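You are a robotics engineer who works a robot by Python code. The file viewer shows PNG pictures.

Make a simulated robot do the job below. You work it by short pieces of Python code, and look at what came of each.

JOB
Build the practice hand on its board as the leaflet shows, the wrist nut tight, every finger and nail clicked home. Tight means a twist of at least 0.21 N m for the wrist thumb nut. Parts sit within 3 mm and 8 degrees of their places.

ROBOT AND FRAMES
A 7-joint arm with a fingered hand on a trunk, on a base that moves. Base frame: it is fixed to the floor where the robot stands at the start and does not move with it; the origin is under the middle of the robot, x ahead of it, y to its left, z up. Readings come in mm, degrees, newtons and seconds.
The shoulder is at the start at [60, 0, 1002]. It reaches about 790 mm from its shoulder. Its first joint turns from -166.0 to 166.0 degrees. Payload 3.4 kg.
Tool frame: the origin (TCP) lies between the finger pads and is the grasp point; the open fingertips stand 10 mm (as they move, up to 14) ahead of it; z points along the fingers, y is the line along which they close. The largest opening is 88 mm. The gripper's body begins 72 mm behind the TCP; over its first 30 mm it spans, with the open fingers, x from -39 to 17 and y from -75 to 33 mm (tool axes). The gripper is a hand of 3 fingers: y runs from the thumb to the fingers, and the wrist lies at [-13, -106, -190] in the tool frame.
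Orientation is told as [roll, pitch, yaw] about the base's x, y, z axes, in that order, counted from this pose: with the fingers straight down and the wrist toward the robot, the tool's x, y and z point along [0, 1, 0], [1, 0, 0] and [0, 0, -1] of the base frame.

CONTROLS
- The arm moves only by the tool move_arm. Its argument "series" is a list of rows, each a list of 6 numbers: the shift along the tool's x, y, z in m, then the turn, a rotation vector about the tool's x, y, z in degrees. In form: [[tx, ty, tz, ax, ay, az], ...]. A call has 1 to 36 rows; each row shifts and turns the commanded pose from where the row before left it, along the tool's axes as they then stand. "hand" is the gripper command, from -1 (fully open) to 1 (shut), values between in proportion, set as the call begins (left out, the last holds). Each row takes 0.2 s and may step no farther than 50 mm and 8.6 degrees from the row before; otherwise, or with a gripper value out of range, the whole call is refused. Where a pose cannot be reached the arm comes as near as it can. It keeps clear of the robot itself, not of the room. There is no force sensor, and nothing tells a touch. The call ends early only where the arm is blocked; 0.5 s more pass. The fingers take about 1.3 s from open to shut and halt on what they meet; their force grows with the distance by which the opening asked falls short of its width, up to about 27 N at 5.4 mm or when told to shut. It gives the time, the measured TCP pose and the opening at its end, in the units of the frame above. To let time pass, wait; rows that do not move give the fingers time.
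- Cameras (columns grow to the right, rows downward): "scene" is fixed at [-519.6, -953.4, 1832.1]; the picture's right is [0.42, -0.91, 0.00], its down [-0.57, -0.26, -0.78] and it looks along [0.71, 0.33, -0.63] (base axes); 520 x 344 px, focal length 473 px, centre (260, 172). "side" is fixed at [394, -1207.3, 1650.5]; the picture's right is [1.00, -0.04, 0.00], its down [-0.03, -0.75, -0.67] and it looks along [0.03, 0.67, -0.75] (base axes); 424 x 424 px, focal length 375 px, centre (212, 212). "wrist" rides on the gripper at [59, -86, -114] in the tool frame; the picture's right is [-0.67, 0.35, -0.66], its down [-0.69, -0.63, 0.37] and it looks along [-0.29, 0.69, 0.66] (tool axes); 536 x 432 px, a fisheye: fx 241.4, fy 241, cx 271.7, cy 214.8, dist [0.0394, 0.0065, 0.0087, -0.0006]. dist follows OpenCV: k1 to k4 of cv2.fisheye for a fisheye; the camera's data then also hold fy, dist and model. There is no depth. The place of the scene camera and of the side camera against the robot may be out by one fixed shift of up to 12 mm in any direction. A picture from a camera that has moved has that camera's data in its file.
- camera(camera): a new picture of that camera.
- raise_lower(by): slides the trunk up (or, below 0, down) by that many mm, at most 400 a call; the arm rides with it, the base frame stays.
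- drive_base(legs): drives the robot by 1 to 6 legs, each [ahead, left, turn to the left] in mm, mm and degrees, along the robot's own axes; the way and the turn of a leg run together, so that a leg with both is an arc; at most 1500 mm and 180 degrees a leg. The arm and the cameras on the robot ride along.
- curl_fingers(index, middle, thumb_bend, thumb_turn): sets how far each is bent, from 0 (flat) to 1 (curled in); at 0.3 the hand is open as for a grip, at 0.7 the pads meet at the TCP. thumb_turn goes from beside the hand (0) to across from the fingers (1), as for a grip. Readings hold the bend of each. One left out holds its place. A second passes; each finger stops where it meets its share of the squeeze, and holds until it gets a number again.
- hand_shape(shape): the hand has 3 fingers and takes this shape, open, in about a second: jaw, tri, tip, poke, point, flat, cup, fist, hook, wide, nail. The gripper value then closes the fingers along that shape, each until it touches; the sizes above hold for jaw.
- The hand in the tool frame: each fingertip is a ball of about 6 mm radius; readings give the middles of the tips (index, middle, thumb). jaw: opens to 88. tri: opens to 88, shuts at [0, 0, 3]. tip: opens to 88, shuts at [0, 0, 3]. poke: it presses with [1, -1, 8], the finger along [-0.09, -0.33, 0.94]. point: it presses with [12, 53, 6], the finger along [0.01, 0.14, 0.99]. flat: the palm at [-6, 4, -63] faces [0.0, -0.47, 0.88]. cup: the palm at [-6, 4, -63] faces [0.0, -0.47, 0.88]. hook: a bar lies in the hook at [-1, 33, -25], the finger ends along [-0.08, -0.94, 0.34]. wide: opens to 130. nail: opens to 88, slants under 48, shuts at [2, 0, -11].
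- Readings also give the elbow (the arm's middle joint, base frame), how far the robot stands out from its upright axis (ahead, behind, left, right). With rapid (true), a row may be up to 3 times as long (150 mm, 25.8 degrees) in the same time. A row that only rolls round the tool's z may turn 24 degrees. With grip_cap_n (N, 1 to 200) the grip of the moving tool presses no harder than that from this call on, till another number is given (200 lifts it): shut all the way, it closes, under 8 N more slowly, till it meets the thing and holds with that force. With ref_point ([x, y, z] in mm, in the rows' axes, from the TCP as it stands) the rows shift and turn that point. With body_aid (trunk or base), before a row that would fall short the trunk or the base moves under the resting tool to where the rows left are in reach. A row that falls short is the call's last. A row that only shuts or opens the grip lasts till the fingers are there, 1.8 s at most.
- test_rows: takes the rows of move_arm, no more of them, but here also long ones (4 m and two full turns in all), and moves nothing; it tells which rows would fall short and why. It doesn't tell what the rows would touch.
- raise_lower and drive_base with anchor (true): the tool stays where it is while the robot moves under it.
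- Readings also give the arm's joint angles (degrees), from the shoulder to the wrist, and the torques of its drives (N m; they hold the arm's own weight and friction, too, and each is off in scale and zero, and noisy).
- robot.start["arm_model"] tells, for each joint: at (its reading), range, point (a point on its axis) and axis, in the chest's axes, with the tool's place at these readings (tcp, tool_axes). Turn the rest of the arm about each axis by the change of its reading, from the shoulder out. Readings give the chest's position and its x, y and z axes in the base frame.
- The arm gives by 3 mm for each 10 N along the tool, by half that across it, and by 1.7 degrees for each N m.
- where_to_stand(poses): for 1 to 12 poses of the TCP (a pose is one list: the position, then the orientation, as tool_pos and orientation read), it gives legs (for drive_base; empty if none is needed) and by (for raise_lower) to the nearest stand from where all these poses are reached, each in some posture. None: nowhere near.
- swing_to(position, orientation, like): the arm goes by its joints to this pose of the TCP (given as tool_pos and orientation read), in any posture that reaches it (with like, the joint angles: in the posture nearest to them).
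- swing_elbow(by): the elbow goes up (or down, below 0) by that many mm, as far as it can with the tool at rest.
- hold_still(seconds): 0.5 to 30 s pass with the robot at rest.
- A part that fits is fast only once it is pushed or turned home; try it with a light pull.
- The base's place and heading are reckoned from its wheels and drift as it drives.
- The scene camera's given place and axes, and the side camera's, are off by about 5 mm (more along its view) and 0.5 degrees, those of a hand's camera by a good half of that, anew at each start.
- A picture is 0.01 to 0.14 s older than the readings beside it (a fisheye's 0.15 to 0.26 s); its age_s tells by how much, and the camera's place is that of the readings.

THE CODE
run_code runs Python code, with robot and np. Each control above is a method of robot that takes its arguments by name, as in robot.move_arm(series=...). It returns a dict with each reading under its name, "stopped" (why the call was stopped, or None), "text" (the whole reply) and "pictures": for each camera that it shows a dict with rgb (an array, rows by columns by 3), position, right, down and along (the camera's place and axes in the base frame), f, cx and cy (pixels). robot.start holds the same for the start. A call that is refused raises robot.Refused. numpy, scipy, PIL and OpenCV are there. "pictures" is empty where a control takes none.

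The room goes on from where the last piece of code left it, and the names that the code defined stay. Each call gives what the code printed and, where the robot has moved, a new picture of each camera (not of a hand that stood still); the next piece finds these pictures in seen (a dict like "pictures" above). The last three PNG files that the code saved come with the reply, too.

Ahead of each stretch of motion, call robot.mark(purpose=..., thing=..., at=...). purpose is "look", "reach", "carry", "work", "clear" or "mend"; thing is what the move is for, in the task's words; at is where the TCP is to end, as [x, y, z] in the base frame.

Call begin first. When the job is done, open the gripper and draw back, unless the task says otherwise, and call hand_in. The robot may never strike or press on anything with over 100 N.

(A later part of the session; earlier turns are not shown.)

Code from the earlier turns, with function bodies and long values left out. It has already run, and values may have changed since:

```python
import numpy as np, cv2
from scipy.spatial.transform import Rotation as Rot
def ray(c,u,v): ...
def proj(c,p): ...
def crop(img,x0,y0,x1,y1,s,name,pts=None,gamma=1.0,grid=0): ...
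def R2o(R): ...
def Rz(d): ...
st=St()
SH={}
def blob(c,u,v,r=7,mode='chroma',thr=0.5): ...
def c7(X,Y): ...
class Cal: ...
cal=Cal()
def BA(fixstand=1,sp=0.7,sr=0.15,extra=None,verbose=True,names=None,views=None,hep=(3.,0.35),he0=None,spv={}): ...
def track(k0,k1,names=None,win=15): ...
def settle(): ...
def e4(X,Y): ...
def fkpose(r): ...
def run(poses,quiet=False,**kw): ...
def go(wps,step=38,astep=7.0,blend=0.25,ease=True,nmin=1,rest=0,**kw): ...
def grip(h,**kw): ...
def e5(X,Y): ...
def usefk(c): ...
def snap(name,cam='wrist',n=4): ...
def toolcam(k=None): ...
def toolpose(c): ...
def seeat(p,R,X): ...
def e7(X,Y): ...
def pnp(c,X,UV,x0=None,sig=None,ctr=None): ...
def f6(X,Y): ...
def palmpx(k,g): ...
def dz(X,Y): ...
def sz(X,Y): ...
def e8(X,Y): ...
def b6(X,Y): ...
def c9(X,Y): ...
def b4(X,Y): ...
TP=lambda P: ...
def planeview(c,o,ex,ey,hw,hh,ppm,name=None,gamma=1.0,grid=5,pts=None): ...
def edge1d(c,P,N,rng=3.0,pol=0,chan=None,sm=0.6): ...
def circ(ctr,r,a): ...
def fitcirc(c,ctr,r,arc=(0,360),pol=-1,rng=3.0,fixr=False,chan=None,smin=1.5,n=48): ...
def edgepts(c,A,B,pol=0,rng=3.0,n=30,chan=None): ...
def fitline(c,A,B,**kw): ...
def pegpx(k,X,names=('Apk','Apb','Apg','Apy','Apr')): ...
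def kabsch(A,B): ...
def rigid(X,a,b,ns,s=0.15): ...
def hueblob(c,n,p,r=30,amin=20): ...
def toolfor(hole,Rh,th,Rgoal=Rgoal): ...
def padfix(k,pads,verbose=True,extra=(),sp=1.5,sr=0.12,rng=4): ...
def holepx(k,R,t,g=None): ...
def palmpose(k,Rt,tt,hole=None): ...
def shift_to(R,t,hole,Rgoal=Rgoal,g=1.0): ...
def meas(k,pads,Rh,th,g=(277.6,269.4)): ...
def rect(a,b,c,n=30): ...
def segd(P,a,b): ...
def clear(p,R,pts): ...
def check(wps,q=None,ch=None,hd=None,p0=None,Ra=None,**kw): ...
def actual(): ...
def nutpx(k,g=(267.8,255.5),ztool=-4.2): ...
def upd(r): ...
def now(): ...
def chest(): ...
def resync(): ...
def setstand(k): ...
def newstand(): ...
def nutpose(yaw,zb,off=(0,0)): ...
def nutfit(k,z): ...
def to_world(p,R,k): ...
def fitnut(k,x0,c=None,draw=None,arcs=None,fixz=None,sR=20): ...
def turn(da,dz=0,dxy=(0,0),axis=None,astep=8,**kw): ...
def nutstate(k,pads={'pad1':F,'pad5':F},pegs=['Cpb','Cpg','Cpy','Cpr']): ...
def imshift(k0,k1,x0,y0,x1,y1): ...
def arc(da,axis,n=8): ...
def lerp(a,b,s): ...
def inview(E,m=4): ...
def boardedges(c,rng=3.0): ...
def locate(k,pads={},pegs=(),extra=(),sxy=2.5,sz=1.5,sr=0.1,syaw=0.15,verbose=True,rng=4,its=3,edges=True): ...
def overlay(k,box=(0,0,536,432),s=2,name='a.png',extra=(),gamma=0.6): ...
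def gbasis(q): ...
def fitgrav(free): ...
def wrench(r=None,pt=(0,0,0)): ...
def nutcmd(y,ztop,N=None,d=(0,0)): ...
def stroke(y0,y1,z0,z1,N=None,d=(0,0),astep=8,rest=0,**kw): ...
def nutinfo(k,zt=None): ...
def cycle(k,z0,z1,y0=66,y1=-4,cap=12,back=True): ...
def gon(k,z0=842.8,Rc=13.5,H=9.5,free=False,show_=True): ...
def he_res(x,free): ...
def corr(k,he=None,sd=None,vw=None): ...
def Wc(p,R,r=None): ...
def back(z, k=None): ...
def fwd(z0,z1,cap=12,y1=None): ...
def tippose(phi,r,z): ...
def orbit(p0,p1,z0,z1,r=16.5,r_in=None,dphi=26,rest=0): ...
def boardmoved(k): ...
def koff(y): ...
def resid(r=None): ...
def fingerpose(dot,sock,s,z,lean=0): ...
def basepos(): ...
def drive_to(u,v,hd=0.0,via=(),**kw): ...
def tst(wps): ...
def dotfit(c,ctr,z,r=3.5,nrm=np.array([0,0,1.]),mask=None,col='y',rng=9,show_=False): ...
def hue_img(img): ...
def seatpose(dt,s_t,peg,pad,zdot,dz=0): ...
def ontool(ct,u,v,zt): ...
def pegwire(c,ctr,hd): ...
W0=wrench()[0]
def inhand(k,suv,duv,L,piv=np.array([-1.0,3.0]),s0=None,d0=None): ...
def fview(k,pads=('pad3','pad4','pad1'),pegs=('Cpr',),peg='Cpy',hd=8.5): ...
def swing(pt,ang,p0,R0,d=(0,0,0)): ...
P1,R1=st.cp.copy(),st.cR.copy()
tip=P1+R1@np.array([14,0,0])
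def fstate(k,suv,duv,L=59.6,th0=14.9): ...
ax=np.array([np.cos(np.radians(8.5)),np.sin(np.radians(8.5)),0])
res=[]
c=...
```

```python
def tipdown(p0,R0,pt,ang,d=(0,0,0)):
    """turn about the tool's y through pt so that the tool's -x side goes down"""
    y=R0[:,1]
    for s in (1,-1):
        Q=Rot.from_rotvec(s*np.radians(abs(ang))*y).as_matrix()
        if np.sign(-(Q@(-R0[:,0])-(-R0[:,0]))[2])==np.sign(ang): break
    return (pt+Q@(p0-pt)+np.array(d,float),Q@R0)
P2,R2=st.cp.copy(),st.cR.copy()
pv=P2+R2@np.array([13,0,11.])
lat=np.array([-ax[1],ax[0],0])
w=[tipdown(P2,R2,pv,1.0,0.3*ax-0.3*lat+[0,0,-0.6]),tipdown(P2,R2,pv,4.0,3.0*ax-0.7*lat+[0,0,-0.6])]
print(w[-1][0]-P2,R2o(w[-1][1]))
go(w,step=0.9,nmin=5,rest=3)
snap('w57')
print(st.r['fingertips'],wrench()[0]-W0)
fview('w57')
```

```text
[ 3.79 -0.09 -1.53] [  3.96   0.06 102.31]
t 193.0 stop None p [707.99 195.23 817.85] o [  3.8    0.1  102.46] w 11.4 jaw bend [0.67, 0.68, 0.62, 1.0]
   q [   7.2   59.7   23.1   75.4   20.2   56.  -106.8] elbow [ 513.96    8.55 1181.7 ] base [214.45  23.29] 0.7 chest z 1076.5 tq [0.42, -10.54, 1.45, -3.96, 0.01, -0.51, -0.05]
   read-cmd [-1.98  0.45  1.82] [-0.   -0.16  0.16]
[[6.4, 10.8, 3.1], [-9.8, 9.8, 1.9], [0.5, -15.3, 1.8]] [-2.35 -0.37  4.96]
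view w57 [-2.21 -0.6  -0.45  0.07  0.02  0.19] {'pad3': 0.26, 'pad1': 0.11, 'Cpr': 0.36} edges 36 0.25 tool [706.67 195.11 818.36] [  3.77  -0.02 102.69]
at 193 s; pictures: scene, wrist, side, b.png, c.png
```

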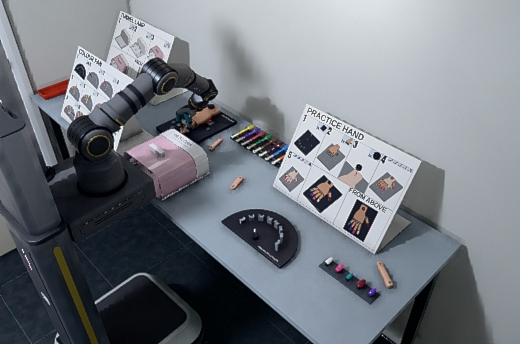

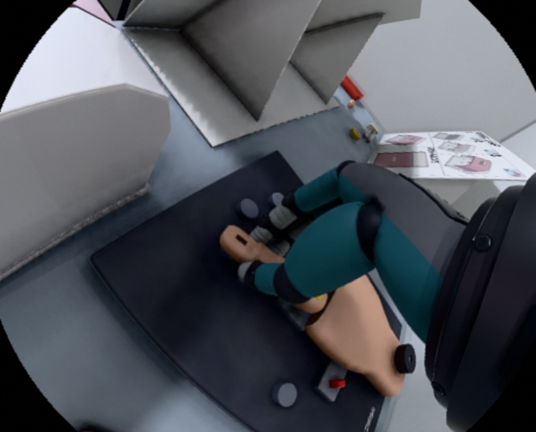

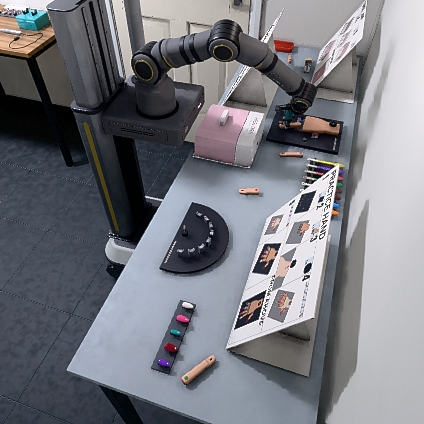

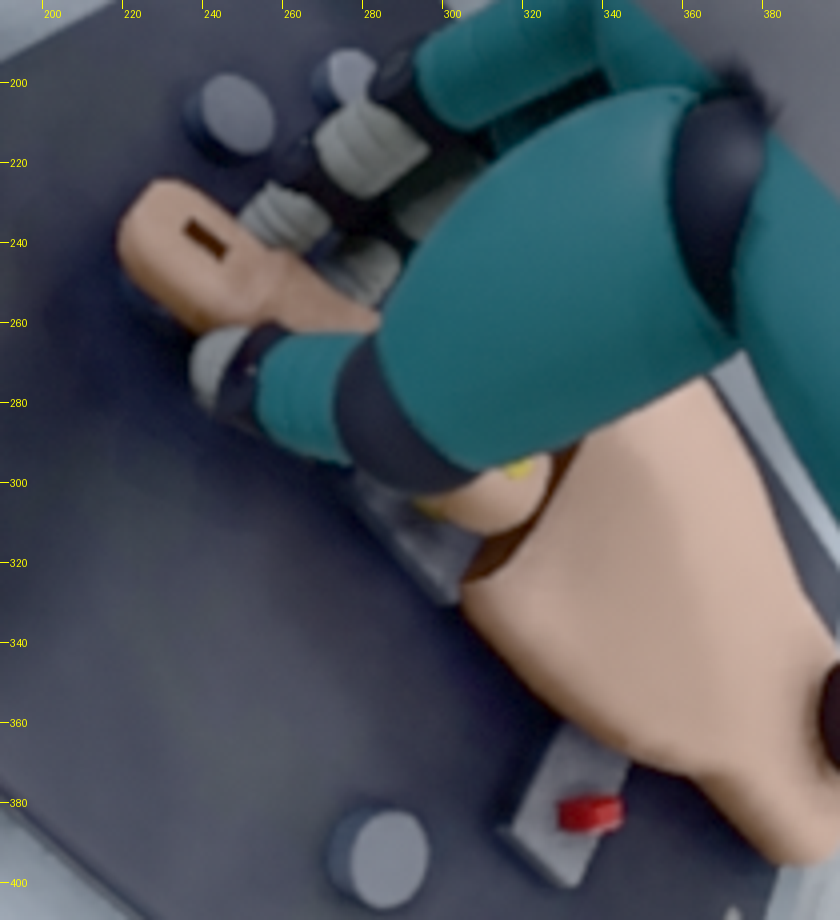

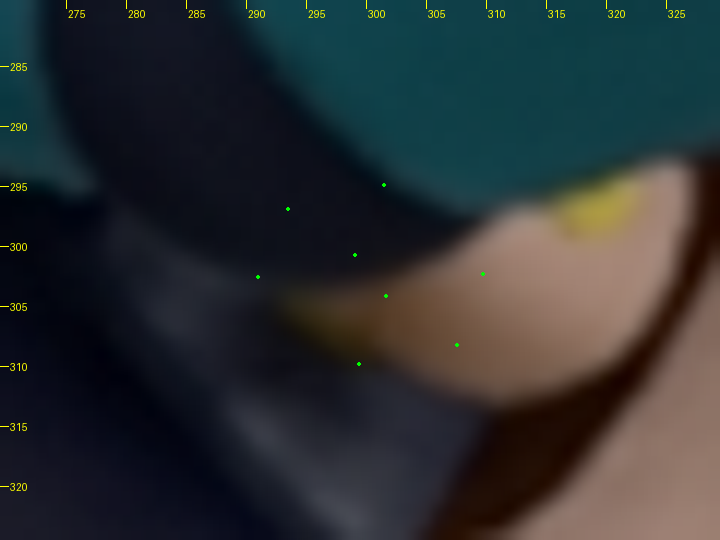

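```python
for L in (59,59.6):
    for a in [('w55',(242,238.5),(315.5,296.7)),('w56',(242,239.8),(316.0,294.8)),('w57',(241,239.3),(319.2,293.3))]: fstate(*a,L=L)
ims=[]
for k in ['w53','w55','w56','w57']:
    c=corr(k)
    im=planeview(c,cal.X['Cpy']+[0,0,4],ax,np.array([0,0,1.]),22,20,9,'t.png',gamma=0.6,grid=5)
    from PIL import Image
    ims.append(np.array(Image.open('t.png').convert('RGB')))
Image.fromarray(np.vstack([np.hstack(ims[:2]),np.hstack(ims[2:])])).save('a.png')
c=corr('w49'); crop(c['rgb'],190,240,290,340,9,'b.png',gamma=0.8,grid=10)
import os; os.remove('t.png')
```

```text
w55 [14.84  1.58  2.49] [-41.85  -5.08 -12.41] 10.5 dot [749.02 199.46 831.42] sock [692.42 192.59 816.27] mouth [751.72 200.08 816.78]
w56 [14.56  0.71  2.15] [-42.72  -2.9  -11.51] 9.3 dot [746.88 201.01 830.41] sock [690.23 192.09 816.54] mouth [749.27 201.52 815.71]
w57 [14.86  1.84  4.08] [-40.08  -4.38 -16.51] 16.2 dot [747.71 199.85 832.2 ] sock [691.54 193.6  815.27] mouth [750.83 200.56 817.64]
w55 [14.97  1.31  2.15] [-42.77  -4.34 -11.5 ] 9.2 dot [749.75 200.39 830.5 ] sock [692.36 192.3  816.61] mouth [752.14 200.95 815.8 ]
w56 [14.67  0.49  1.85] [-43.53  -2.24 -10.7 ] 8.2 dot [747.53 201.83 829.61] sock [690.17 191.85 816.84] mouth [749.65 202.28 814.86]
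w57 [15.02  1.5   3.63] [-41.26  -3.4  -15.36] 14.5 dot [748.57 201.05 830.97] sock [691.48 193.24 815.73] mouth [751.29 201.67 816.33]
at 193 s; pictures: a.png, b.png
```

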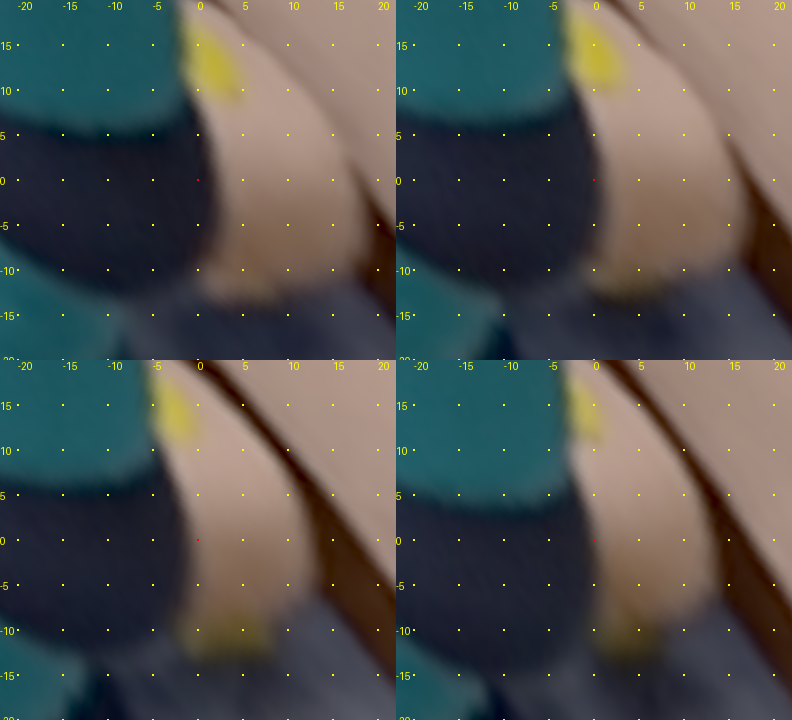

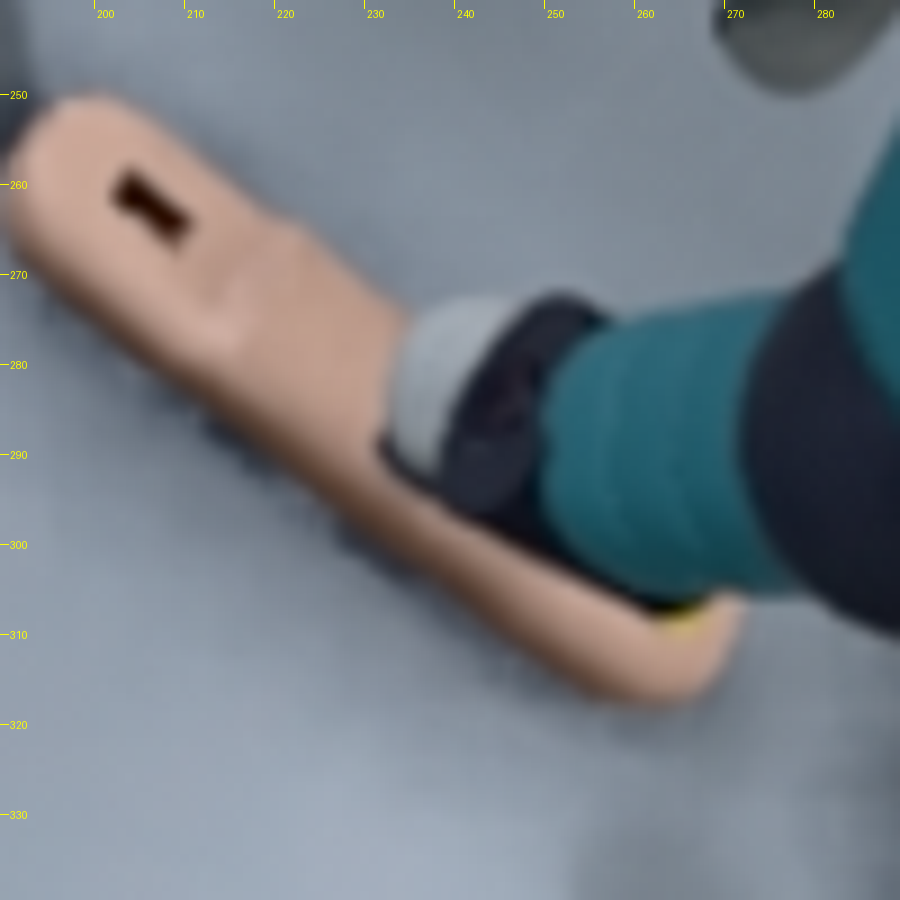

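```python
import cv2
from scipy.ndimage import map_coordinates, gaussian_filter
from scipy.optimize import least_squares
def projn(c,P): return np.array([proj(c,p) for p in P])
try:
    t=proj(corr('w51'),np.array([[700,-160,790.],[710,-160,790.]])); print(np.shape(t))
    if np.shape(t)==(2,2): projn=lambda c,P: np.asarray(proj(c,np.asarray(P)))
except Exception as e: print('scalar proj',e)
def supp(n,ctr,half,rad):
    """support point of box(half-rad)+ellipsoid(rad) for normals n (finger frame)"""
    b=np.maximum(half-rad,0); q=np.sqrt(((rad*n)**2).sum(1))
    return ctr+np.sign(n)*b+rad**2*n/q[:,None]
def silh(c,Rf,pf,ctr,half,rad,m=160):
    """silhouette polygon (pixels)"""
    i=np.arange(1500)+0.5; ph=np.arccos(1-2*i/1500); th=np.pi*(1+5**0.5)*i
    n=np.c_[np.cos(th)*np.sin(ph),np.sin(th)*np.sin(ph),np.cos(ph)]
    P=supp(n,ctr,half,rad)
    # add edge samples
    Q=[P]
    for a in range(3):
        for f in (0.25,0.5,0.75):
            n2=n[np.abs(n[:,a])<0.08].copy(); n2[:,a]=0; q=supp(n2,ctr,half,rad); q[:,a]=ctr[a]+(2*f-1)*max(half[a]-rad[a],0); Q.append(q)
    P=np.vstack(Q); uv=projn(c,P@Rf.T+pf).astype(np.float32)
    idx=cv2.convexHull(uv,returnPoints=False)[:,0]; H=uv[idx].astype(float); X=P[idx]
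    Hc=np.vstack([H,H[:1]]); Xc=np.vstack([X,X[:1]]); s=np.r_[0,np.cumsum(np.linalg.norm(np.diff(Hc,axis=0),axis=1))]
    t=np.arange(0,s[-1],1.2); f=lambda tt,A: np.stack([np.interp(tt%s[-1],s,A[:,j]) for j in range(A.shape[1])],1)
    U=f(t,Hc); T=f(t+1.5,Hc)-f(t-1.5,Hc); T/=np.linalg.norm(T,axis=1)[:,None]
    N=np.c_[T[:,1],-T[:,0]]
    if ((U-U.mean(0))*N).sum()<0: N=-N
    return U,N,f(t,Xc)
def samp(img,P): return np.stack([map_coordinates(img[...,j],[P[...,1],P[...,0]],order=3,mode='nearest') for j in range(3)],-1)
def isskin(col): return (col[...,0]>col[...,1]*1.1)&(col[...,1]>=col[...,2]*0.98)&(col[...,0]>45)
def isteal(col): return (col[...,1]>col[...,0]*1.35)&(col[...,2]>col[...,0]*1.35)
def edgefind(img,U,N,rng=2.5):
    img=img.astype(float); t=np.arange(-rng-2,rng+2.01,0.25)
    pr=samp(img,U[:,None,:]+t[None,:,None]*N[:,None,:])
    f=np.stack([pr[...,0]*0.5,(pr[...,0]-pr[...,2])*1.3],-1)
    g=np.linalg.norm(f[:,4:]-f[:,:-4],axis=2); tg=t[2:-2]; ok=np.abs(tg)<=rng
    g2=np.where(ok[None],g,0); i=g2.argmax(1); off=[]
    for a,ii in zip(g,i):
        lo,hi=max(ii-4,0),min(ii+5,len(a)); w=np.maximum(a[lo:hi]-0.6*a[ii],0)+1e-9; off.append((w*tg[lo:hi]).sum()/w.sum())
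    off=np.array(off); E=U+off[:,None]*N
    return E,g2.max(1),samp(img,E-2*N),samp(img,E+2*N),off
print(cal.X['Aid'],cal.X['Ais'])
crop(SH['w50']['rgb'],220,220,330,320,5,'a.png',gamma=0.8,grid=10)
crop(SH['w7']['rgb'],130,330,250,432,8,'b.png',gamma=0.8,grid=10)
```

```text
(2, 2)
[ 764.69 -171.16  796.97] [ 705.74 -161.39  793.28]
at 193 s; pictures: a.png, b.png
```

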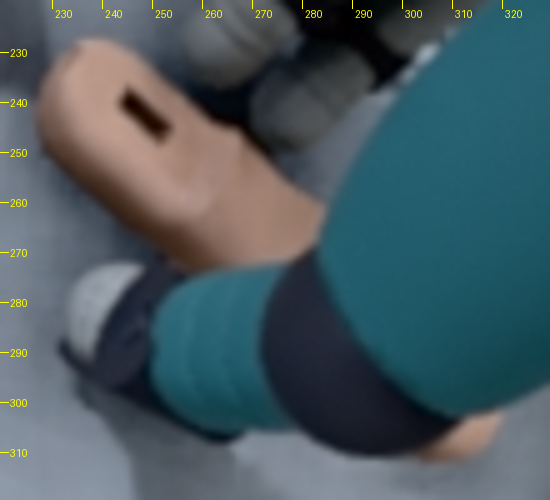

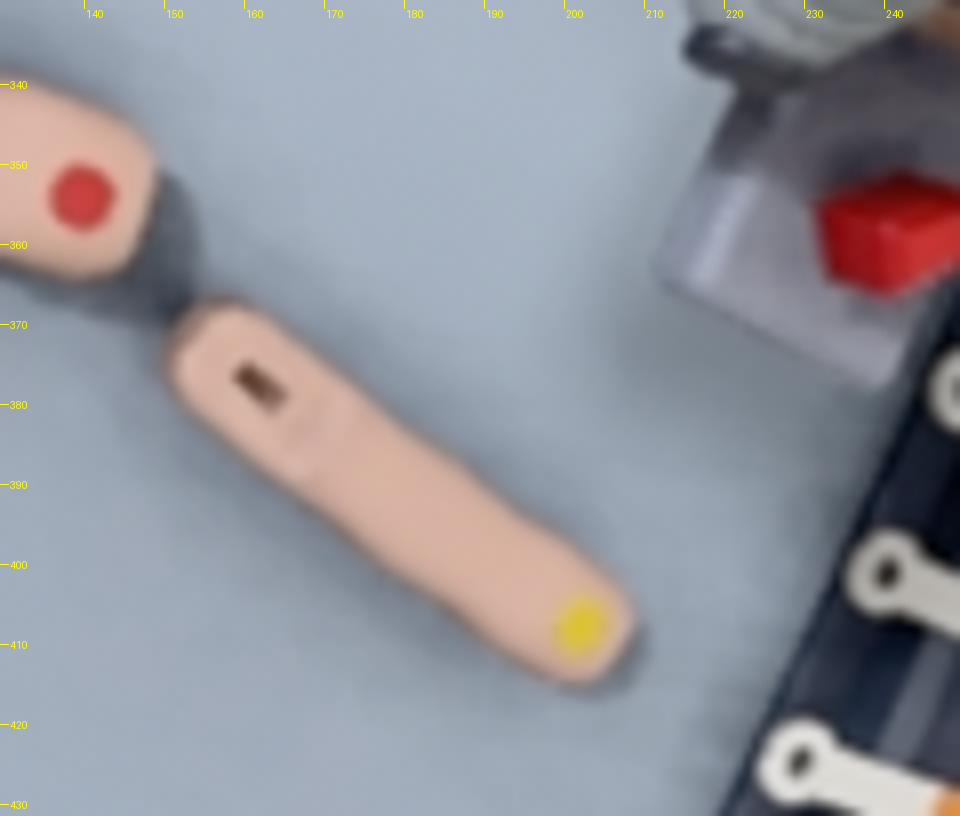

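```python
ZT=782.5
SN=['L','T','e','w','rx','ry','rz','Ts','e2','w2','sx','sy','sz','rd']
def bodies(s):
    L,T,e,w,rx,ry,rz,Ts,e2,w2,sx,sy,sz,rd=s
    return [(np.array([(40-e)/2,0,T/2]),np.array([(40+e)/2,w,T/2]),np.array([rx,ry,rz])),
            (np.array([L+(e2-30)/2,0,Ts/2]),np.array([(e2+30)/2,w2,Ts/2]),np.array([sx,sy,sz]))]
def fR(x):
    # x: pos(3), heading of tip->knuckle (deg), pitch (knuckle up), roll (top toward left of heading)
    return Rz(x[3]+180)@Rot.from_euler('y',x[4],degrees=True).as_matrix()@Rot.from_euler('x',x[5],degrees=True).as_matrix()
def rays(c,E):
    return np.array([ray(c,u,v)[1] for u,v in E]).reshape(-1,3)
def colmask(col,dotcol):
    r,g,b=col[...,0],col[...,1],col[...,2]
    return {'y':(g-b)/(r+1),'r':(r-g)/(r+1),'g':(g-r)/(g+1),'b':(b-r)/(b+1),'k':-r/200.}[dotcol]
def dotedges(c,s,x,dotcol,rng=2.0):
    a=np.linspace(0,2*np.pi,28,endpoint=False); Rf=fR(x)
    U=projn(c,np.c_[s[13]*np.cos(a),s[13]*np.sin(a),0*a+s[1]]@Rf.T+x[:3]); T=np.roll(U,-1,0)-np.roll(U,1,0); T/=np.linalg.norm(T,axis=1)[:,None]
    N=np.c_[T[:,1],-T[:,0]]
    if ((U-U.mean(0))*N).sum()<0: N=-N
    img=c['rgb'].astype(float); t=np.arange(-3,3.01,0.2); pr=samp(img,U[:,None,:]+t[None,:,None]*N[:,None,:]); m=colmask(pr,dotcol)
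    out=[]
    for i in range(len(U)):
        ins,ou=m[i,:5].max(),m[i,-3:].mean()
        if ins-ou<0.2 or not isskin(pr[i,-2]) or pr[i,:,0].min()<(0 if dotcol in 'kbg' else 0.75)*pr[i,-2,0]*0.8: continue
        j=np.where(m[i]>(ins+ou)/2)[0].max()
        if j>=len(t)-1: continue
        f=(m[i,j]-(ins+ou)/2)/(m[i,j]-m[i,j+1]); out.append(U[i]+(t[j]+0.2*f)*N[i])
    return np.array(out).reshape(-1,2)
def gather(k,s,x,dotcol='y',rng=2.5,excl=None):
    c=corr(k); Rf=fR(x); img=c['rgb']; o=np.array(c['position']); res=[]
    hm=HANDM(k)
    for bi,(ctr,half,rad) in enumerate(bodies(s)):
        U,N,X=silh(c,Rf,x[:3],ctr,half,rad)
        keep=(X[:,0]<12) if bi==0 else (X[:,0]>s[0]-5)
        keep&=(U[:,0]>6)&(U[:,0]<530)&(U[:,1]>6)&(U[:,1]<426)
        U,N=U[keep],N[keep]
        if len(U)==0: res.append((np.zeros((0,3)),np.zeros(0),np.zeros((0,2)))); continue
        E,g,ci,co,off=edgefind(img,U,N,rng)
        ok=isskin(ci)&(g>7)&(np.abs(off)<rng-0.1)
        for d in (-1,1.5):
            q=np.round(E+d*N).astype(int); ok&=~hm[q[:,1].clip(0,431),q[:,0].clip(0,535)]
        if excl is not None: ok&=~excl(k,E)
        E,N=E[ok],N[ok]; T=np.c_[-N[:,1],N[:,0]]
        r0=rays(c,E); r1=rays(c,E+T); r2=rays(c,E+N); n=np.cross(r0,r1)
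        n/=np.linalg.norm(n,axis=1)[:,None]+1e-12; n*=np.sign((n*(r2-r0)).sum(1))[:,None]
        res.append((n,n@o,E))
    De=dotedges(c,s,x,dotcol)
    su=proj(c,Rf@np.array([s[0],0,s[7]])+x[:3])
    try: sb=np.array(blob(c,su[0],su[1],7 if np.linalg.norm(o-x[:3])<200 else 5,'dark'))
    except Exception: sb=None
    return dict(c=c,o=o,b=res,De=De,Dr=rays(c,De),sb=sb)
def fres(G,s,x):
    Rf=fR(x); out=[]; sc=241/np.linalg.norm(G['o']-x[:3])
    for (n,d,E),(ctr,half,rad) in zip(G['b'],bodies(s)):
        if len(d)==0: continue
        nf=n@Rf; h=nf@ctr+(np.abs(nf)*np.maximum(half-rad,0)).sum(1)+np.sqrt(((rad*nf)**2).sum(1))+n@x[:3]
        out.append((h-d)*sc/0.6)
    if len(G['De']):
        of=Rf.T@(G['o']-x[:3]); rf=G['Dr']@Rf; P=of+rf*((s[1]-of[2])/rf[:,2])[:,None]
        out.append((np.linalg.norm(P[:,:2],axis=1)-s[13])*sc*0.8/0.5)
    if G['sb'] is not None: out.append((np.array(proj(G['c'],Rf@np.array([s[0],0,s[7]])+x[:3]))-G['sb'])/0.15)
    return np.concatenate(out)
def HANDM(k):
    img=SH[k]['rgb'].astype(float); m=isteal(img)&(img[...,1]>25)
    m=cv2.morphologyEx(m.astype(np.uint8),cv2.MORPH_OPEN,np.ones((3,3)))
    poly=HP.get(k)
    if poly is not None:
        for pl in poly: cv2.fillPoly(m,[np.array(pl,np.int32)],1)
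    return cv2.dilate(m,np.ones((3,3)))>0
HP={}
inh=[[(236,264),(246,259),(262,259),(285,255),(320,270),(325,292),(311,299),(305,303),(296,305),(284,304),(270,297),(240,288)],[(247,236),(256,222),(275,226),(295,245),(285,262),(262,246)]]
for k in ['w51','w52','w53','w54','w55','w56','w57']: HP[k]=inh
HP['w50']=[[(230,272),(250,268),(285,262),(320,280),(322,301),(310,305),(300,313),(280,312),(230,295)]]
for k in ['w48','w49']: HP[k]=[[(230,275),(250,269),(290,270),(290,312),(272,307),(262,309),(250,304),(238,298),(229,290)]]
s0=np.array([59.8,14.8,9,8.5,4,4,4,10.8,13,7.5,7,5,4,4.0])
X0={}
for k in ['w7','w48','w49','w50']: X0[k]=np.array([764.7,-171.2,ZT,-9.4,0,0])
X0['w51']=np.array([765.8,-173,ZT,-10.8,0,0])
c=corr('w52'); p,R=toolpose(c); m=p+R@np.array([-45,-3.3,10.3]); X0['w52']=np.r_[m,7.7,0,0]
X0['w53']=np.array([752.3,200.2,815.7,9.2,8.2,0]); X0['w54']=np.array([752.4,200.2,815.7,8,8.2,0]); X0['w55']=np.array([752.1,201,815.7,8,8.2,0]); X0['w56']=np.array([749.7,202.2,815,9.8,8,0]); X0['w57']=np.array([750.5,202,815,8,8,0])
def jointfit(s,X,table,its=4,free=None,dotcol='y',s_sig=None,verbose=True,rollsig=4,excl=None):
    ks=list(X); s=s.copy(); X={k:v.copy() for k,v in X.items()}; sp=s.copy()
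    sg=np.array([3,2,3,2,2,2,2,2,3,2,3,3,2,1.]) if s_sig is None else np.array(s_sig,float)
    for it in range(its):
        G={k:gather(k,s,X[k],dotcol,rng=3 if it==0 else 2.0,excl=excl) for k in ks}
        def f(z):
            ss=z[:14]; out=[(ss-sp)/sg]
            for i,k in enumerate(ks):
                x=z[14+6*i:20+6*i]; out.append(fres(G[k],ss,x))
                if k in table: out.append(np.array([(x[2]-ZT)/0.4,x[4]/0.15,x[5]/0.3]))
                else: out.append(np.array([x[5]/rollsig]))
            return np.concatenate(out)
        r=least_squares(f,np.r_[s,np.concatenate([X[k] for k in ks])],loss='soft_l1',f_scale=1.0)
        s=r.x[:14]; X={k:r.x[14+6*i:20+6*i] for i,k in enumerate(ks)}
    C=np.linalg.pinv(r.jac.T@r.jac); sd=np.sqrt(np.diag(C))
    if verbose:
        print({n:(round(float(v),1),round(float(e),2)) for n,v,e in zip(SN,s,sd)})
        for i,k in enumerate(ks): print(k,X[k].round(2),'sd',sd[14+6*i:20+6*i].round(2),'n',[len(b[1]) for b in G[k]['b']],len(G[k]['De']),'rms',round(float(np.sqrt(np.mean(fres(G[k],s,X[k])**2))),2))
    return s,X,G
sI,XI,GI=jointfit(s0,X0,['w7','w48','w49','w50','w51'])
def fdraw(k,s,x,G,name,box=None,sc=8):
    c=corr(k); Rf=fR(x); pts=[]
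    for ctr,half,rad in bodies(s): pts.append(silh(c,Rf,x[:3],ctr,half,rad)[0])
    allp=np.vstack(pts)
    if box is None: box=(int(allp[:,0].min()-8),int(allp[:,1].min()-8),int(allp[:,0].max()+8),int(allp[:,1].max()+8))
    x0,y0,x1,y1=box; x0=max(x0,0);y0=max(y0,0)
    im=(255*(c['rgb'][y0:y1,x0:x1]/255.)**0.7).astype(np.uint8); im=cv2.resize(im,None,fx=sc,fy=sc,interpolation=cv2.INTER_CUBIC)
    t=lambda p:(int(round((p[0]-x0+0.5)*sc)),int(round((p[1]-y0+0.5)*sc)))
    for p in allp: cv2.circle(im,t(p),1,(0,255,0),-1)
    a=np.linspace(0,6.28,24)
    for p in projn(c,np.c_[s[13]*np.cos(a),s[13]*np.sin(a),0*a+s[1]]@Rf.T+x[:3]): cv2.circle(im,t(p),1,(0,255,0),-1)
    cv2.circle(im,t(proj(c,Rf@np.array([s[0],0,s[7]])+x[:3])),2,(0,255,0),-1)
    for b in G['b']:
        for p in b[2]: cv2.circle(im,t(p),1,(255,0,0),-1)
    for p in G['De']: cv2.circle(im,t(p),1,(0,0,255),-1)
    Image.fromarray(im).save(name)
fdraw('w57',sI,XI['w57'],GI['w57'],'a.png'); fdraw('w52',sI,XI['w52'],GI['w52'],'b.png'); fdraw('w7',sI,XI['w7'],GI['w7'],'c.png')
```

```text
{'L': (56.0, 0.28), 'T': (18.6, 0.31), 'e': (11.4, 0.32), 'w': (8.4, 0.13), 'rx': (6.1, 0.6), 'ry': (6.4, 0.45), 'rz': (8.5, 0.63), 'Ts': (11.0, 0.19), 'e2': (10.5, 0.1), 'w2': (8.4, 0.15), 'sx': (7.9, 0.46), 'sy': (5.5, 0.37), 'sz': (4.7, 0.47), 'rd': (4.1, 0.11)}
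w7 [ 761.57 -170.73  782.29   -9.53    0.01   -0.03] sd [0.46 0.15 0.46 0.26 0.15 0.3 ] n [40, 32] 28 rms 0.79
w48 [ 761.51 -170.91  782.53  -10.11    0.01   -0.02] sd [0.35 0.2  0.34 0.23 0.15 0.3 ] n [33, 46] 0 rms 0.33
w49 [ 760.75 -171.74  782.6   -10.52    0.02   -0.01] sd [0.35 0.2  0.35 0.23 0.15 0.3 ] n [32, 45] 0 rms 0.31
w50 [ 760.53 -171.88  782.64  -10.59   -0.1    -0.08] sd [0.38 0.24 0.35 0.35 0.19 0.31] n [14, 52] 0 rms 0.47
w51 [ 760.91 -174.74  782.61  -13.27   -0.06   -0.15] sd [0.36 0.2  0.28 0.26 0.16 0.34] n [34, 50] 10 rms 0.51
w52 [746.14 197.27 820.36   6.54  -2.21  -1.02] sd [0.42 0.36 0.36 0.48 0.58 0.97] n [27, 51] 15 rms 0.38
w53 [747.76 196.28 816.12   9.23   4.74  -1.33] sd [0.38 0.35 0.31 0.47 0.61 0.96] n [37, 52] 12 rms 0.36
w54 [747.61 196.36 816.16   8.4    4.95  -1.92] sd [0.38 0.34 0.3  0.48 0.61 0.94] n [37, 52] 14 rms 0.37
w55 [747.45 196.77 816.11   8.83   5.03  -1.19] sd [0.36 0.34 0.3  0.5  0.63 0.97] n [40, 53] 13 rms 0.49
w56 [744.62 197.76 815.8   10.56   4.04  -2.06] sd [0.38 0.36 0.31 0.47 0.6  0.97] n [32, 53] 11 rms 0.38
w57 [746.43 198.34 815.72  10.09   4.25  -2.24] sd [0.34 0.35 0.31 0.5  0.64 1.03] n [34, 53] 8 rms 0.37
at 193 s; pictures: a.png, b.png, c.png
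```

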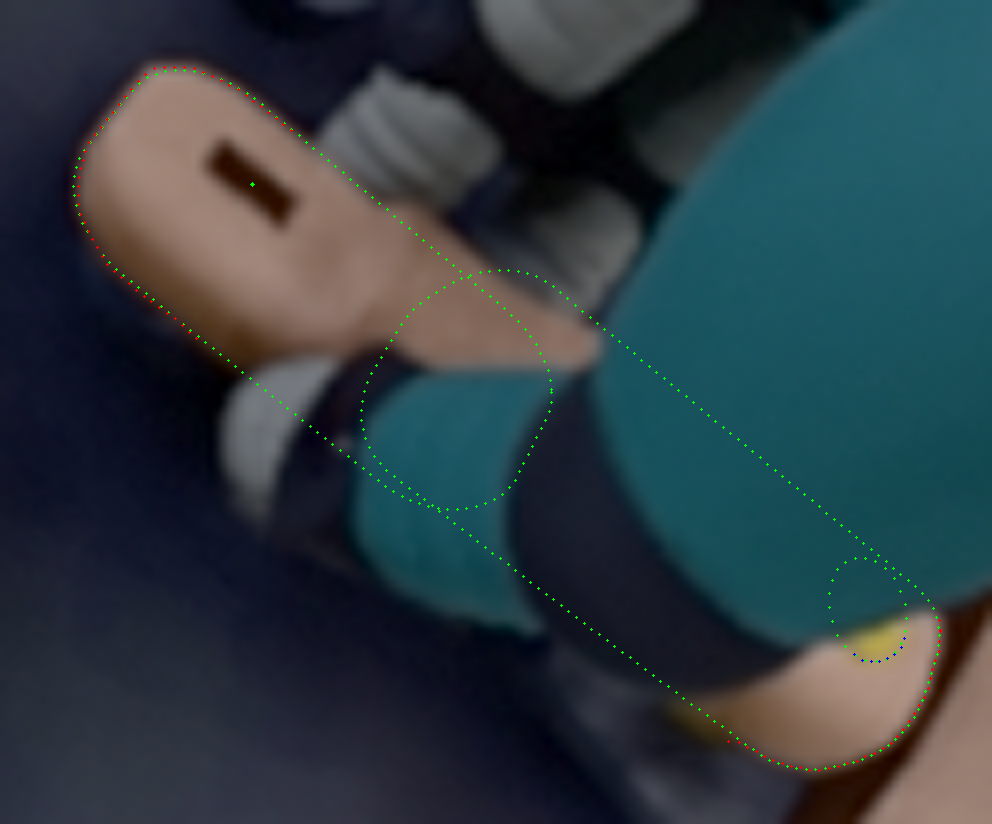

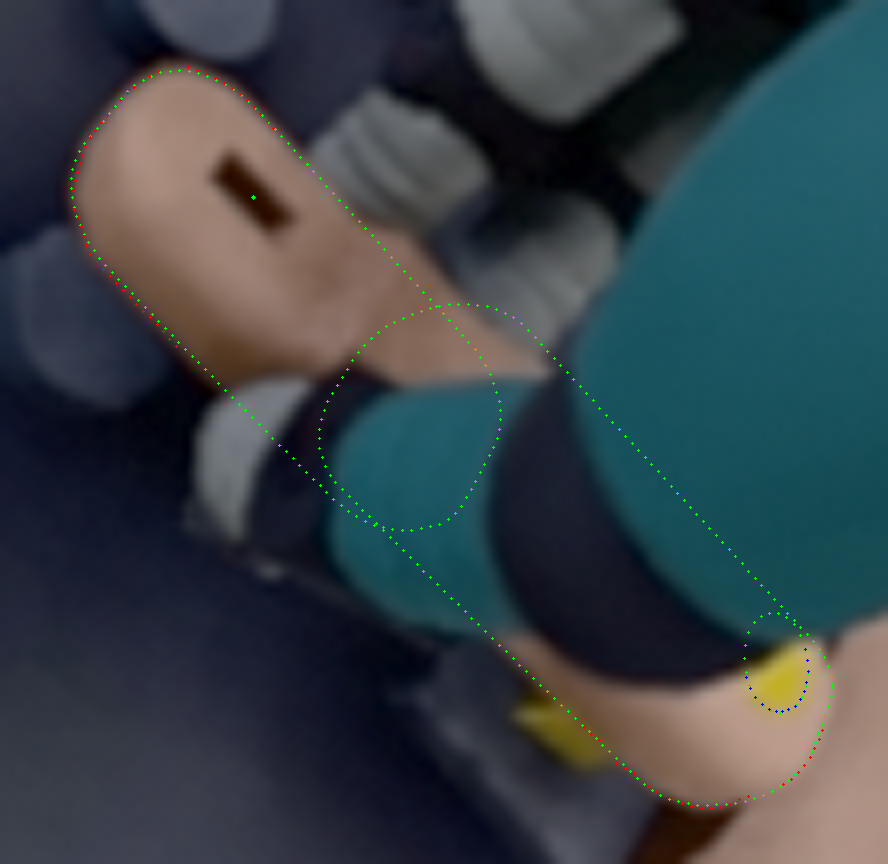

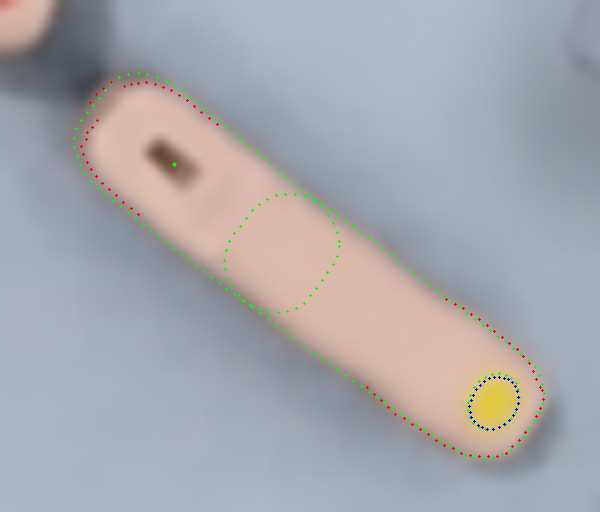

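```python
sT0=np.array([44.4,15.5,9,9.5,4,4,4,10.8,12,9,7,5,4,4.1])
XT0={k:np.array([670.8,-152.6,ZT,14.5,0,0]) for k in ['w7','w48','w49','w50','w51']}
sT,XT,GT=jointfit(sT0,XT0,list(XT0),dotcol='r')
fdraw('w51',sT,XT['w51'],GT['w51'],'a.png')
crop(SH['w51']['rgb'],290,95,350,150,16,'b.png',gamma=0.8,grid=10)
crop(SH['w6']['rgb'],320,340,420,420,10,'c.png',gamma=0.8,grid=10)
```

```text
{'L': (43.7, 0.11), 'T': (17.0, 0.21), 'e': (10.0, 0.12), 'w': (10.0, 0.11), 'rx': (6.9, 0.43), 'ry': (6.6, 0.44), 'rz': (6.0, 0.34), 'Ts': (10.5, 0.19), 'e2': (11.2, 0.11), 'w2': (8.7, 0.13), 'sx': (9.4, 0.47), 'sy': (7.7, 0.54), 'sz': (1.5, 0.26), 'rd': (3.9, 0.04)}
w7 [ 670.36 -152.64  782.48   14.65    0.03   -0.03] sd [0.19 0.12 0.37 0.2  0.15 0.29] n [52, 40] 28 rms 0.41
w48 [ 671.17 -153.15  782.4    14.13    0.      0.05] sd [0.1  0.18 0.3  0.16 0.15 0.29] n [69, 53] 28 rms 0.41
w49 [ 670.53 -153.43  782.65   13.75    0.01   -0.  ] sd [0.1  0.19 0.31 0.16 0.15 0.28] n [68, 53] 28 rms 0.41
w50 [ 670.42 -153.59  782.43   13.47    0.01   -0.02] sd [0.09 0.19 0.23 0.19 0.14 0.28] n [84, 70] 28 rms 0.5
w51 [ 670.45 -153.71  782.58   13.47   -0.02   -0.05] sd [0.09 0.19 0.23 0.19 0.15 0.29] n [86, 69] 28 rms 0.53
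at 193 s; pictures: a.png, b.png, c.png
```

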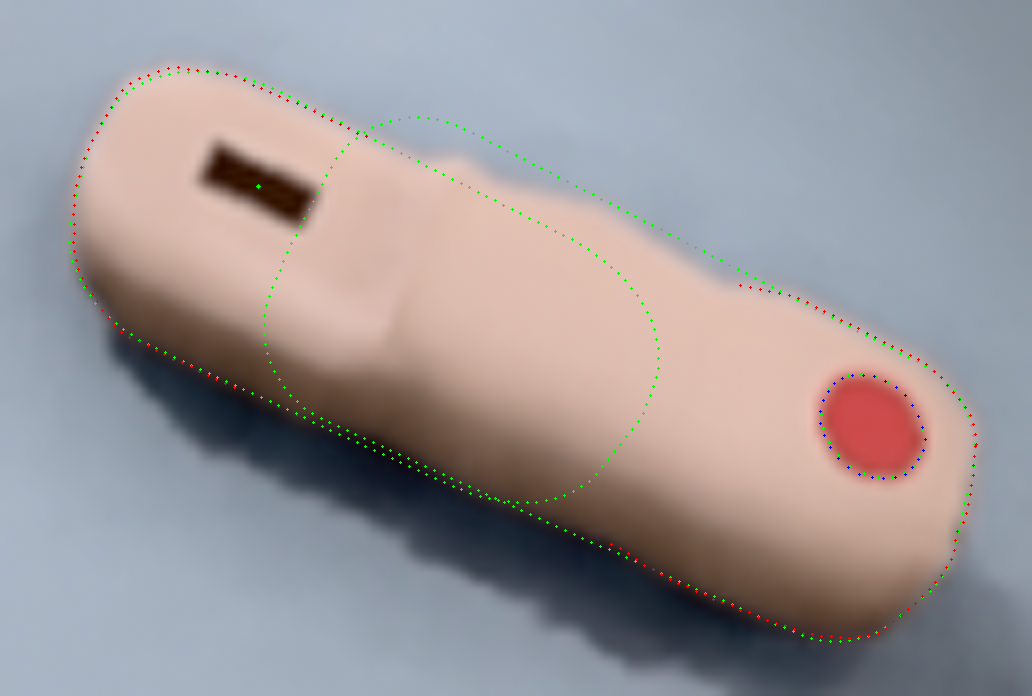

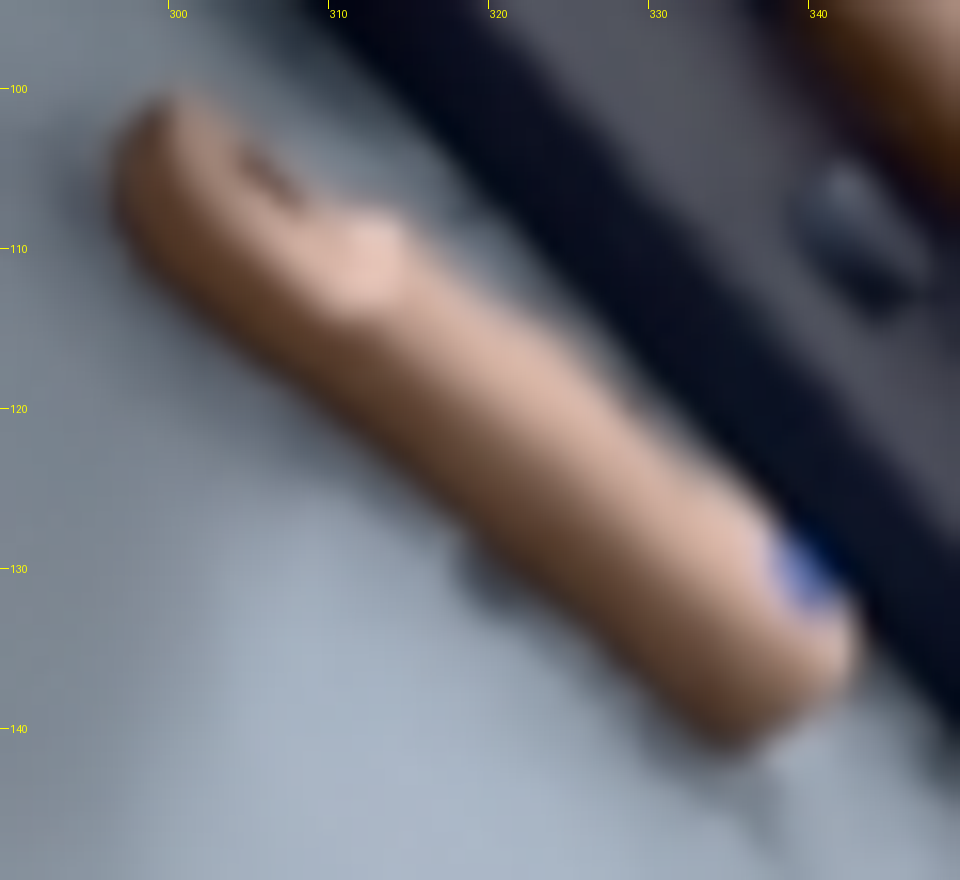

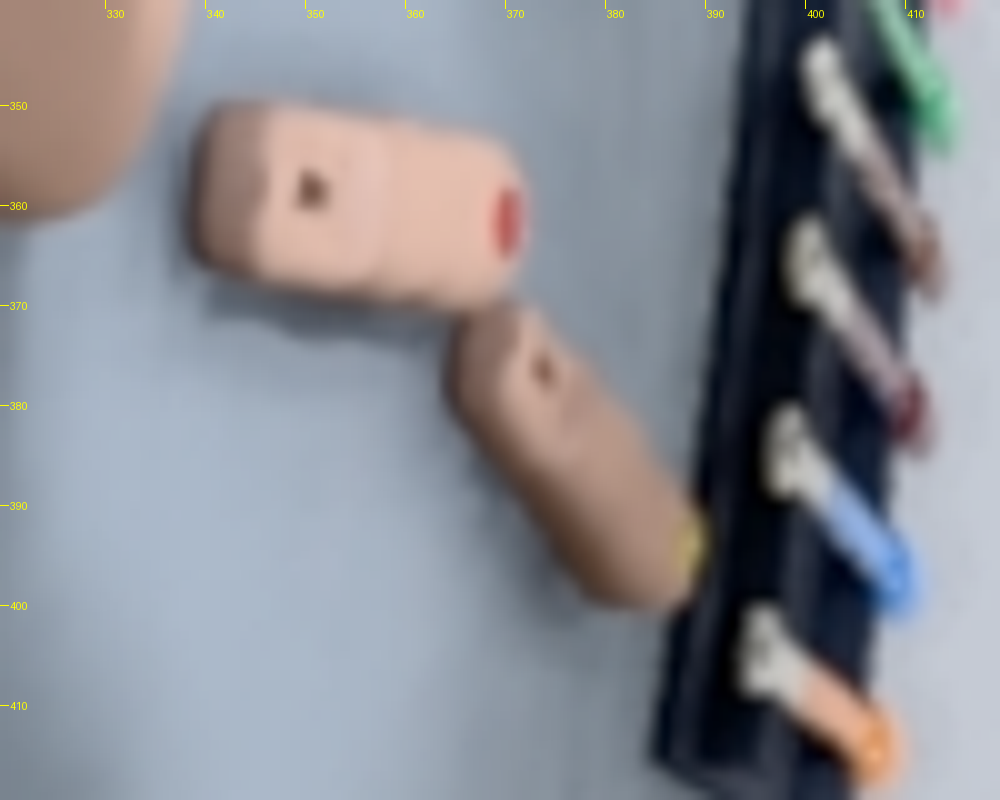

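```python
def relfit(names,ks,modes=('chroma','dark'),r=(4,3),man={}):
    ob_=[]
    for k in ks:
        c=corr(k); o=[]
        for n,m,rr in zip(names,modes,r):
            u=proj(c,cal.X[n]); d=np.linalg.norm(np.array(c['position'])-cal.X[n])
            if (k,n) in man: o.append(np.array(man[(k,n)])); continue
            b=np.array(blob(c,u[0],u[1],max(rr,int(round(241*6/d))),m)); o.append(b)
        ob_.append((k,c,o))
    def f(z):
        out=[]
        for i,(k,c,o) in enumerate(ob_):
            t=z[6+3*i:9+3*i]; out+=[(np.array(proj(c,z[:3]+t))-o[0])/0.2,(np.array(proj(c,z[3:6]+t))-o[1])/0.2,t/1.0]
        return np.concatenate(out)
    r_=least_squares(f,np.r_[cal.X[names[0]],cal.X[names[1]],np.zeros(3*len(ks))])
    z=r_.x; d=z[:3]-z[3:6]; print(names,z[:3],z[3:6],'L',np.linalg.norm(d[:2]).round(2),'dz',d[2].round(2),'hd',np.degrees(np.arctan2(d[1],d[0])).round(2))
    for i,(k,c,o) in enumerate(ob_): print('  ',k,o[0].round(1),o[1].round(1),z[6+3*i:9+3*i].round(1),(r_.fun[7*i:7*i+4]*0.2).round(2))
relfit(('Atr','Ats'),['w3','w4','w5','w6','w7','w48','w49','w50','w51'])
relfit(('Aid','Ais'),['w3','w4','w5','w6','w7'])
```

```text
('Atr', 'Ats') [ 670.91 -152.01  797.97] [ 628.13 -163.18  792.91] L 44.22 dz 5.05 hd 14.63
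   w3 [313.4 363.4] [291.3 359.4] [-0.2  2.9  1.1] [-0.08  0.22 -0.01 -0.07]
   w4 [339.4 365.4] [317.9 361.2] [ 0.2 -0.6 -0.1] [ 0.05 -0.11 -0.04  0.07]
   w5 [369.5 363. ] [350.4 360.2] [ 0.3 -0.5 -0.1] [ 0.09 -0.06 -0.08  0.03]
   w6 [370.  361.7] [350.7 358.7] [-0.2  0.2 -0.1] [-0.03 -0.05  0.03  0.06]
   w7 [139.8 354.2] [ 94.3 337.1] [-0.2 -0.6  0.2] [-0.02 -0.1   0.02  0.08]
   w48 [173.7 225.7] [113.1 205.6] [ 0.6 -0.3 -0.4] [-0.03  0.17  0.03 -0.18]
   w49 [173.8 225.7] [113.3 205.8] [-0.1 -0.4 -0.3] [ 0.01  0.01  0.   -0.02]
   w50 [210.9 193.9] [134.9 164.3] [-0.2 -0.4 -0.2] [ 0.01 -0.03  0.    0.02]
   w51 [204.5 188.8] [127.9 158.7] [-0.2 -0.4 -0.1] [ 0.01 -0.04 -0.    0.03]
('Aid', 'Ais') [ 763.5  -170.23  798.18] [ 705.34 -160.57  793.83] L 58.96 dz 4.35 hd -9.43
   w3 [337.6 392.8] [320.5 376.6] [-0.   3.3  0.8] [-0.    0.32 -0.08 -0.11]
   w4 [360.8 397.3] [345.  379.9] [ 0.1 -1.2 -0.5] [ 0.14 -0.07 -0.09  0.01]
   w5 [387.5 395.3] [373.5 378.3] [ 0.2 -1.1 -0.4] [ 0.    0.03  0.02 -0.08]
   w6 [388.  394.2] [374.  376.7] [-0.3 -0.2 -0.1] [-0.11 -0.17  0.11  0.15]
   w7 [202.2 407.8] [161.9 377.7] [ 0.  -0.8  0.3] [-0.02 -0.05  0.03  0.02]
at 193 s; pictures: none, as the robot has not moved
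```

```python
def jointfit2(s,X,table,pri,its=3,dotcol='y',sg=None,verbose=True,rollsig=3,excl=None,dark=()):
    ks=list(X); s=s.copy(); X={k:v.copy() for k,v in X.items()}; sp=s.copy(); bias=0.
    for it in range(its):
        G={k:gather(k,s,X[k],dotcol,rng=3 if it==0 else 2.0,excl=excl) for k in ks}
        def f(z):
            ss=z[:14]; out=[(ss-sp)/sg,[z[-1]/0.4]]
            for i,k in enumerate(ks):
                x=z[14+6*i:20+6*i]; r=fres(G[k],ss,x); nb=sum(len(b[1]) for b in G[k]['b'])
                if k not in table: r[:nb]+=z[-1]/0.6
                r[:nb]*=0.6
                out.append(r)
                if k in table: out.append(np.array([(x[2]-ZT)/0.2,x[4]/0.1,x[5]/0.2]))
                else: out.append(np.r_[x[5]/rollsig,pri(k,ss,x)])
            return np.concatenate(out)
        r=least_squares(f,np.r_[s,np.concatenate([X[k] for k in ks]),bias],loss='soft_l1',f_scale=1.5)
        s=r.x[:14]; X={k:r.x[14+6*i:20+6*i] for i,k in enumerate(ks)}; bias=r.x[-1]
    C=np.linalg.pinv(r.jac.T@r.jac); sd=np.sqrt(np.diag(C))
    if verbose:
        print({n:round(float(v),1) for n,v in zip(SN,s)},'bias',round(bias,2))
        for i,k in enumerate(ks): print(k,X[k].round(2),'sd',sd[14+6*i:20+6*i].round(2),'rms',round(float(np.sqrt(np.mean(fres(G[k],s,X[k])**2))),2))
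    return s,X,G
def priI(k,s,x):
    if k=='w52':
        p,R=toolpose(corr(k)); g=R.T@(fR(x)@np.array([s[0]-15,0,7.5])+x[:3]-p); return [(g[2]-2.7)/0.15]
    z=(fR(x)@np.array([s[0]+3,0,0])+x[:3])[2]
    return [(z-806.45-(0.6 if k=='w53' else 0))/0.1]
s1=np.array([58.7,15.7,9.5,8.7,6,6,6,10.7,11,8,8,6,3,4.0]); sg1=np.array([0.03,0.05,2,1,1.5,1.5,1.5,0.1,2,1,2,2,2,0.1])
sI,XI,GI=jointfit2(s1,X0,['w7','w48','w49','w50','w51'],priI,sg=sg1)
def rel(x,peg='Cpy',hd=8.5):
    a=np.radians(hd); d=x[:2]-cal.X[peg][:2]; return np.round([d@[np.cos(a),np.sin(a)],d@[-np.sin(a),np.cos(a)],x[2]-807,x[3]-hd,x[4],x[5]],2)
for k in XI:
    if k>='w52' and k!='w7': print(k,rel(XI[k]))
fdraw('w57',sI,XI['w57'],GI['w57'],'a.png')
```

```text
{'L': 58.7, 'T': 15.7, 'e': 9.8, 'w': 8.8, 'rx': 6.2, 'ry': 6.7, 'rz': 5.0, 'Ts': 10.7, 'e2': 10.7, 'w2': 8.3, 'sx': 8.6, 'sy': 5.8, 'sz': 4.0, 'rd': 4.1} bias 0.68
w7 [ 763.84 -171.06  782.47   -9.42    0.01   -0.01] sd [0.2  0.17 0.2  0.22 0.1  0.2 ] rms 0.72
w48 [ 764.46 -170.09  782.48   -8.88    0.     -0.  ] sd [0.14 0.25 0.2  0.26 0.1  0.2 ] rms 0.29
w49 [ 763.72 -170.87  782.49   -9.27    0.01    0.  ] sd [0.14 0.26 0.2  0.27 0.1  0.2 ] rms 0.27
w50 [ 763.71 -171.07  782.54   -9.46   -0.01   -0.01] sd [0.16 0.36 0.2  0.38 0.1  0.2 ] rms 0.44
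w51 [ 764.06 -173.68  782.69  -11.69    0.02    0.03] sd [0.16 0.21 0.2  0.22 0.1  0.2 ] rms 0.61
w52 [749.94 200.32 819.39   6.96  -0.26   0.42] sd [0.12 0.34 0.2  0.27 0.28 1.21] rms 0.98
w53 [751.6  199.7  815.04   8.96   7.44  -0.05] sd [0.1  0.34 0.25 0.25 0.25 1.19] rms 1.1
w54 [751.57 199.79 815.05   7.88   8.    -0.56] sd [0.09 0.33 0.25 0.25 0.24 1.14] rms 1.18
w55 [751.18 200.34 815.13   8.43   8.08  -0.25] sd [0.1  0.36 0.25 0.27 0.25 1.18] rms 1.21
w56 [748.72 201.47 814.48   9.72   7.46  -0.85] sd [0.1  0.35 0.26 0.25 0.26 1.22] rms 1.23
w57 [750.04 201.71 814.47   9.37   7.46  -0.91] sd [0.1  0.36 0.32 0.27 0.31 1.29] rms 1.18
w52 [-2.24 -0.18 12.39 -1.54 -0.26  0.42]
w53 [-0.69 -1.04  8.04  0.46  7.44 -0.05]
w54 [-0.71 -0.95  8.05 -0.62  8.   -0.56]
w55 [-1.02 -0.34  8.13 -0.07  8.08 -0.25]
w56 [-3.28  1.13  7.48  1.22  7.46 -0.85]
w57 [-1.94  1.18  7.47  0.87  7.46 -0.91]
at 193 s; pictures: a.png
```

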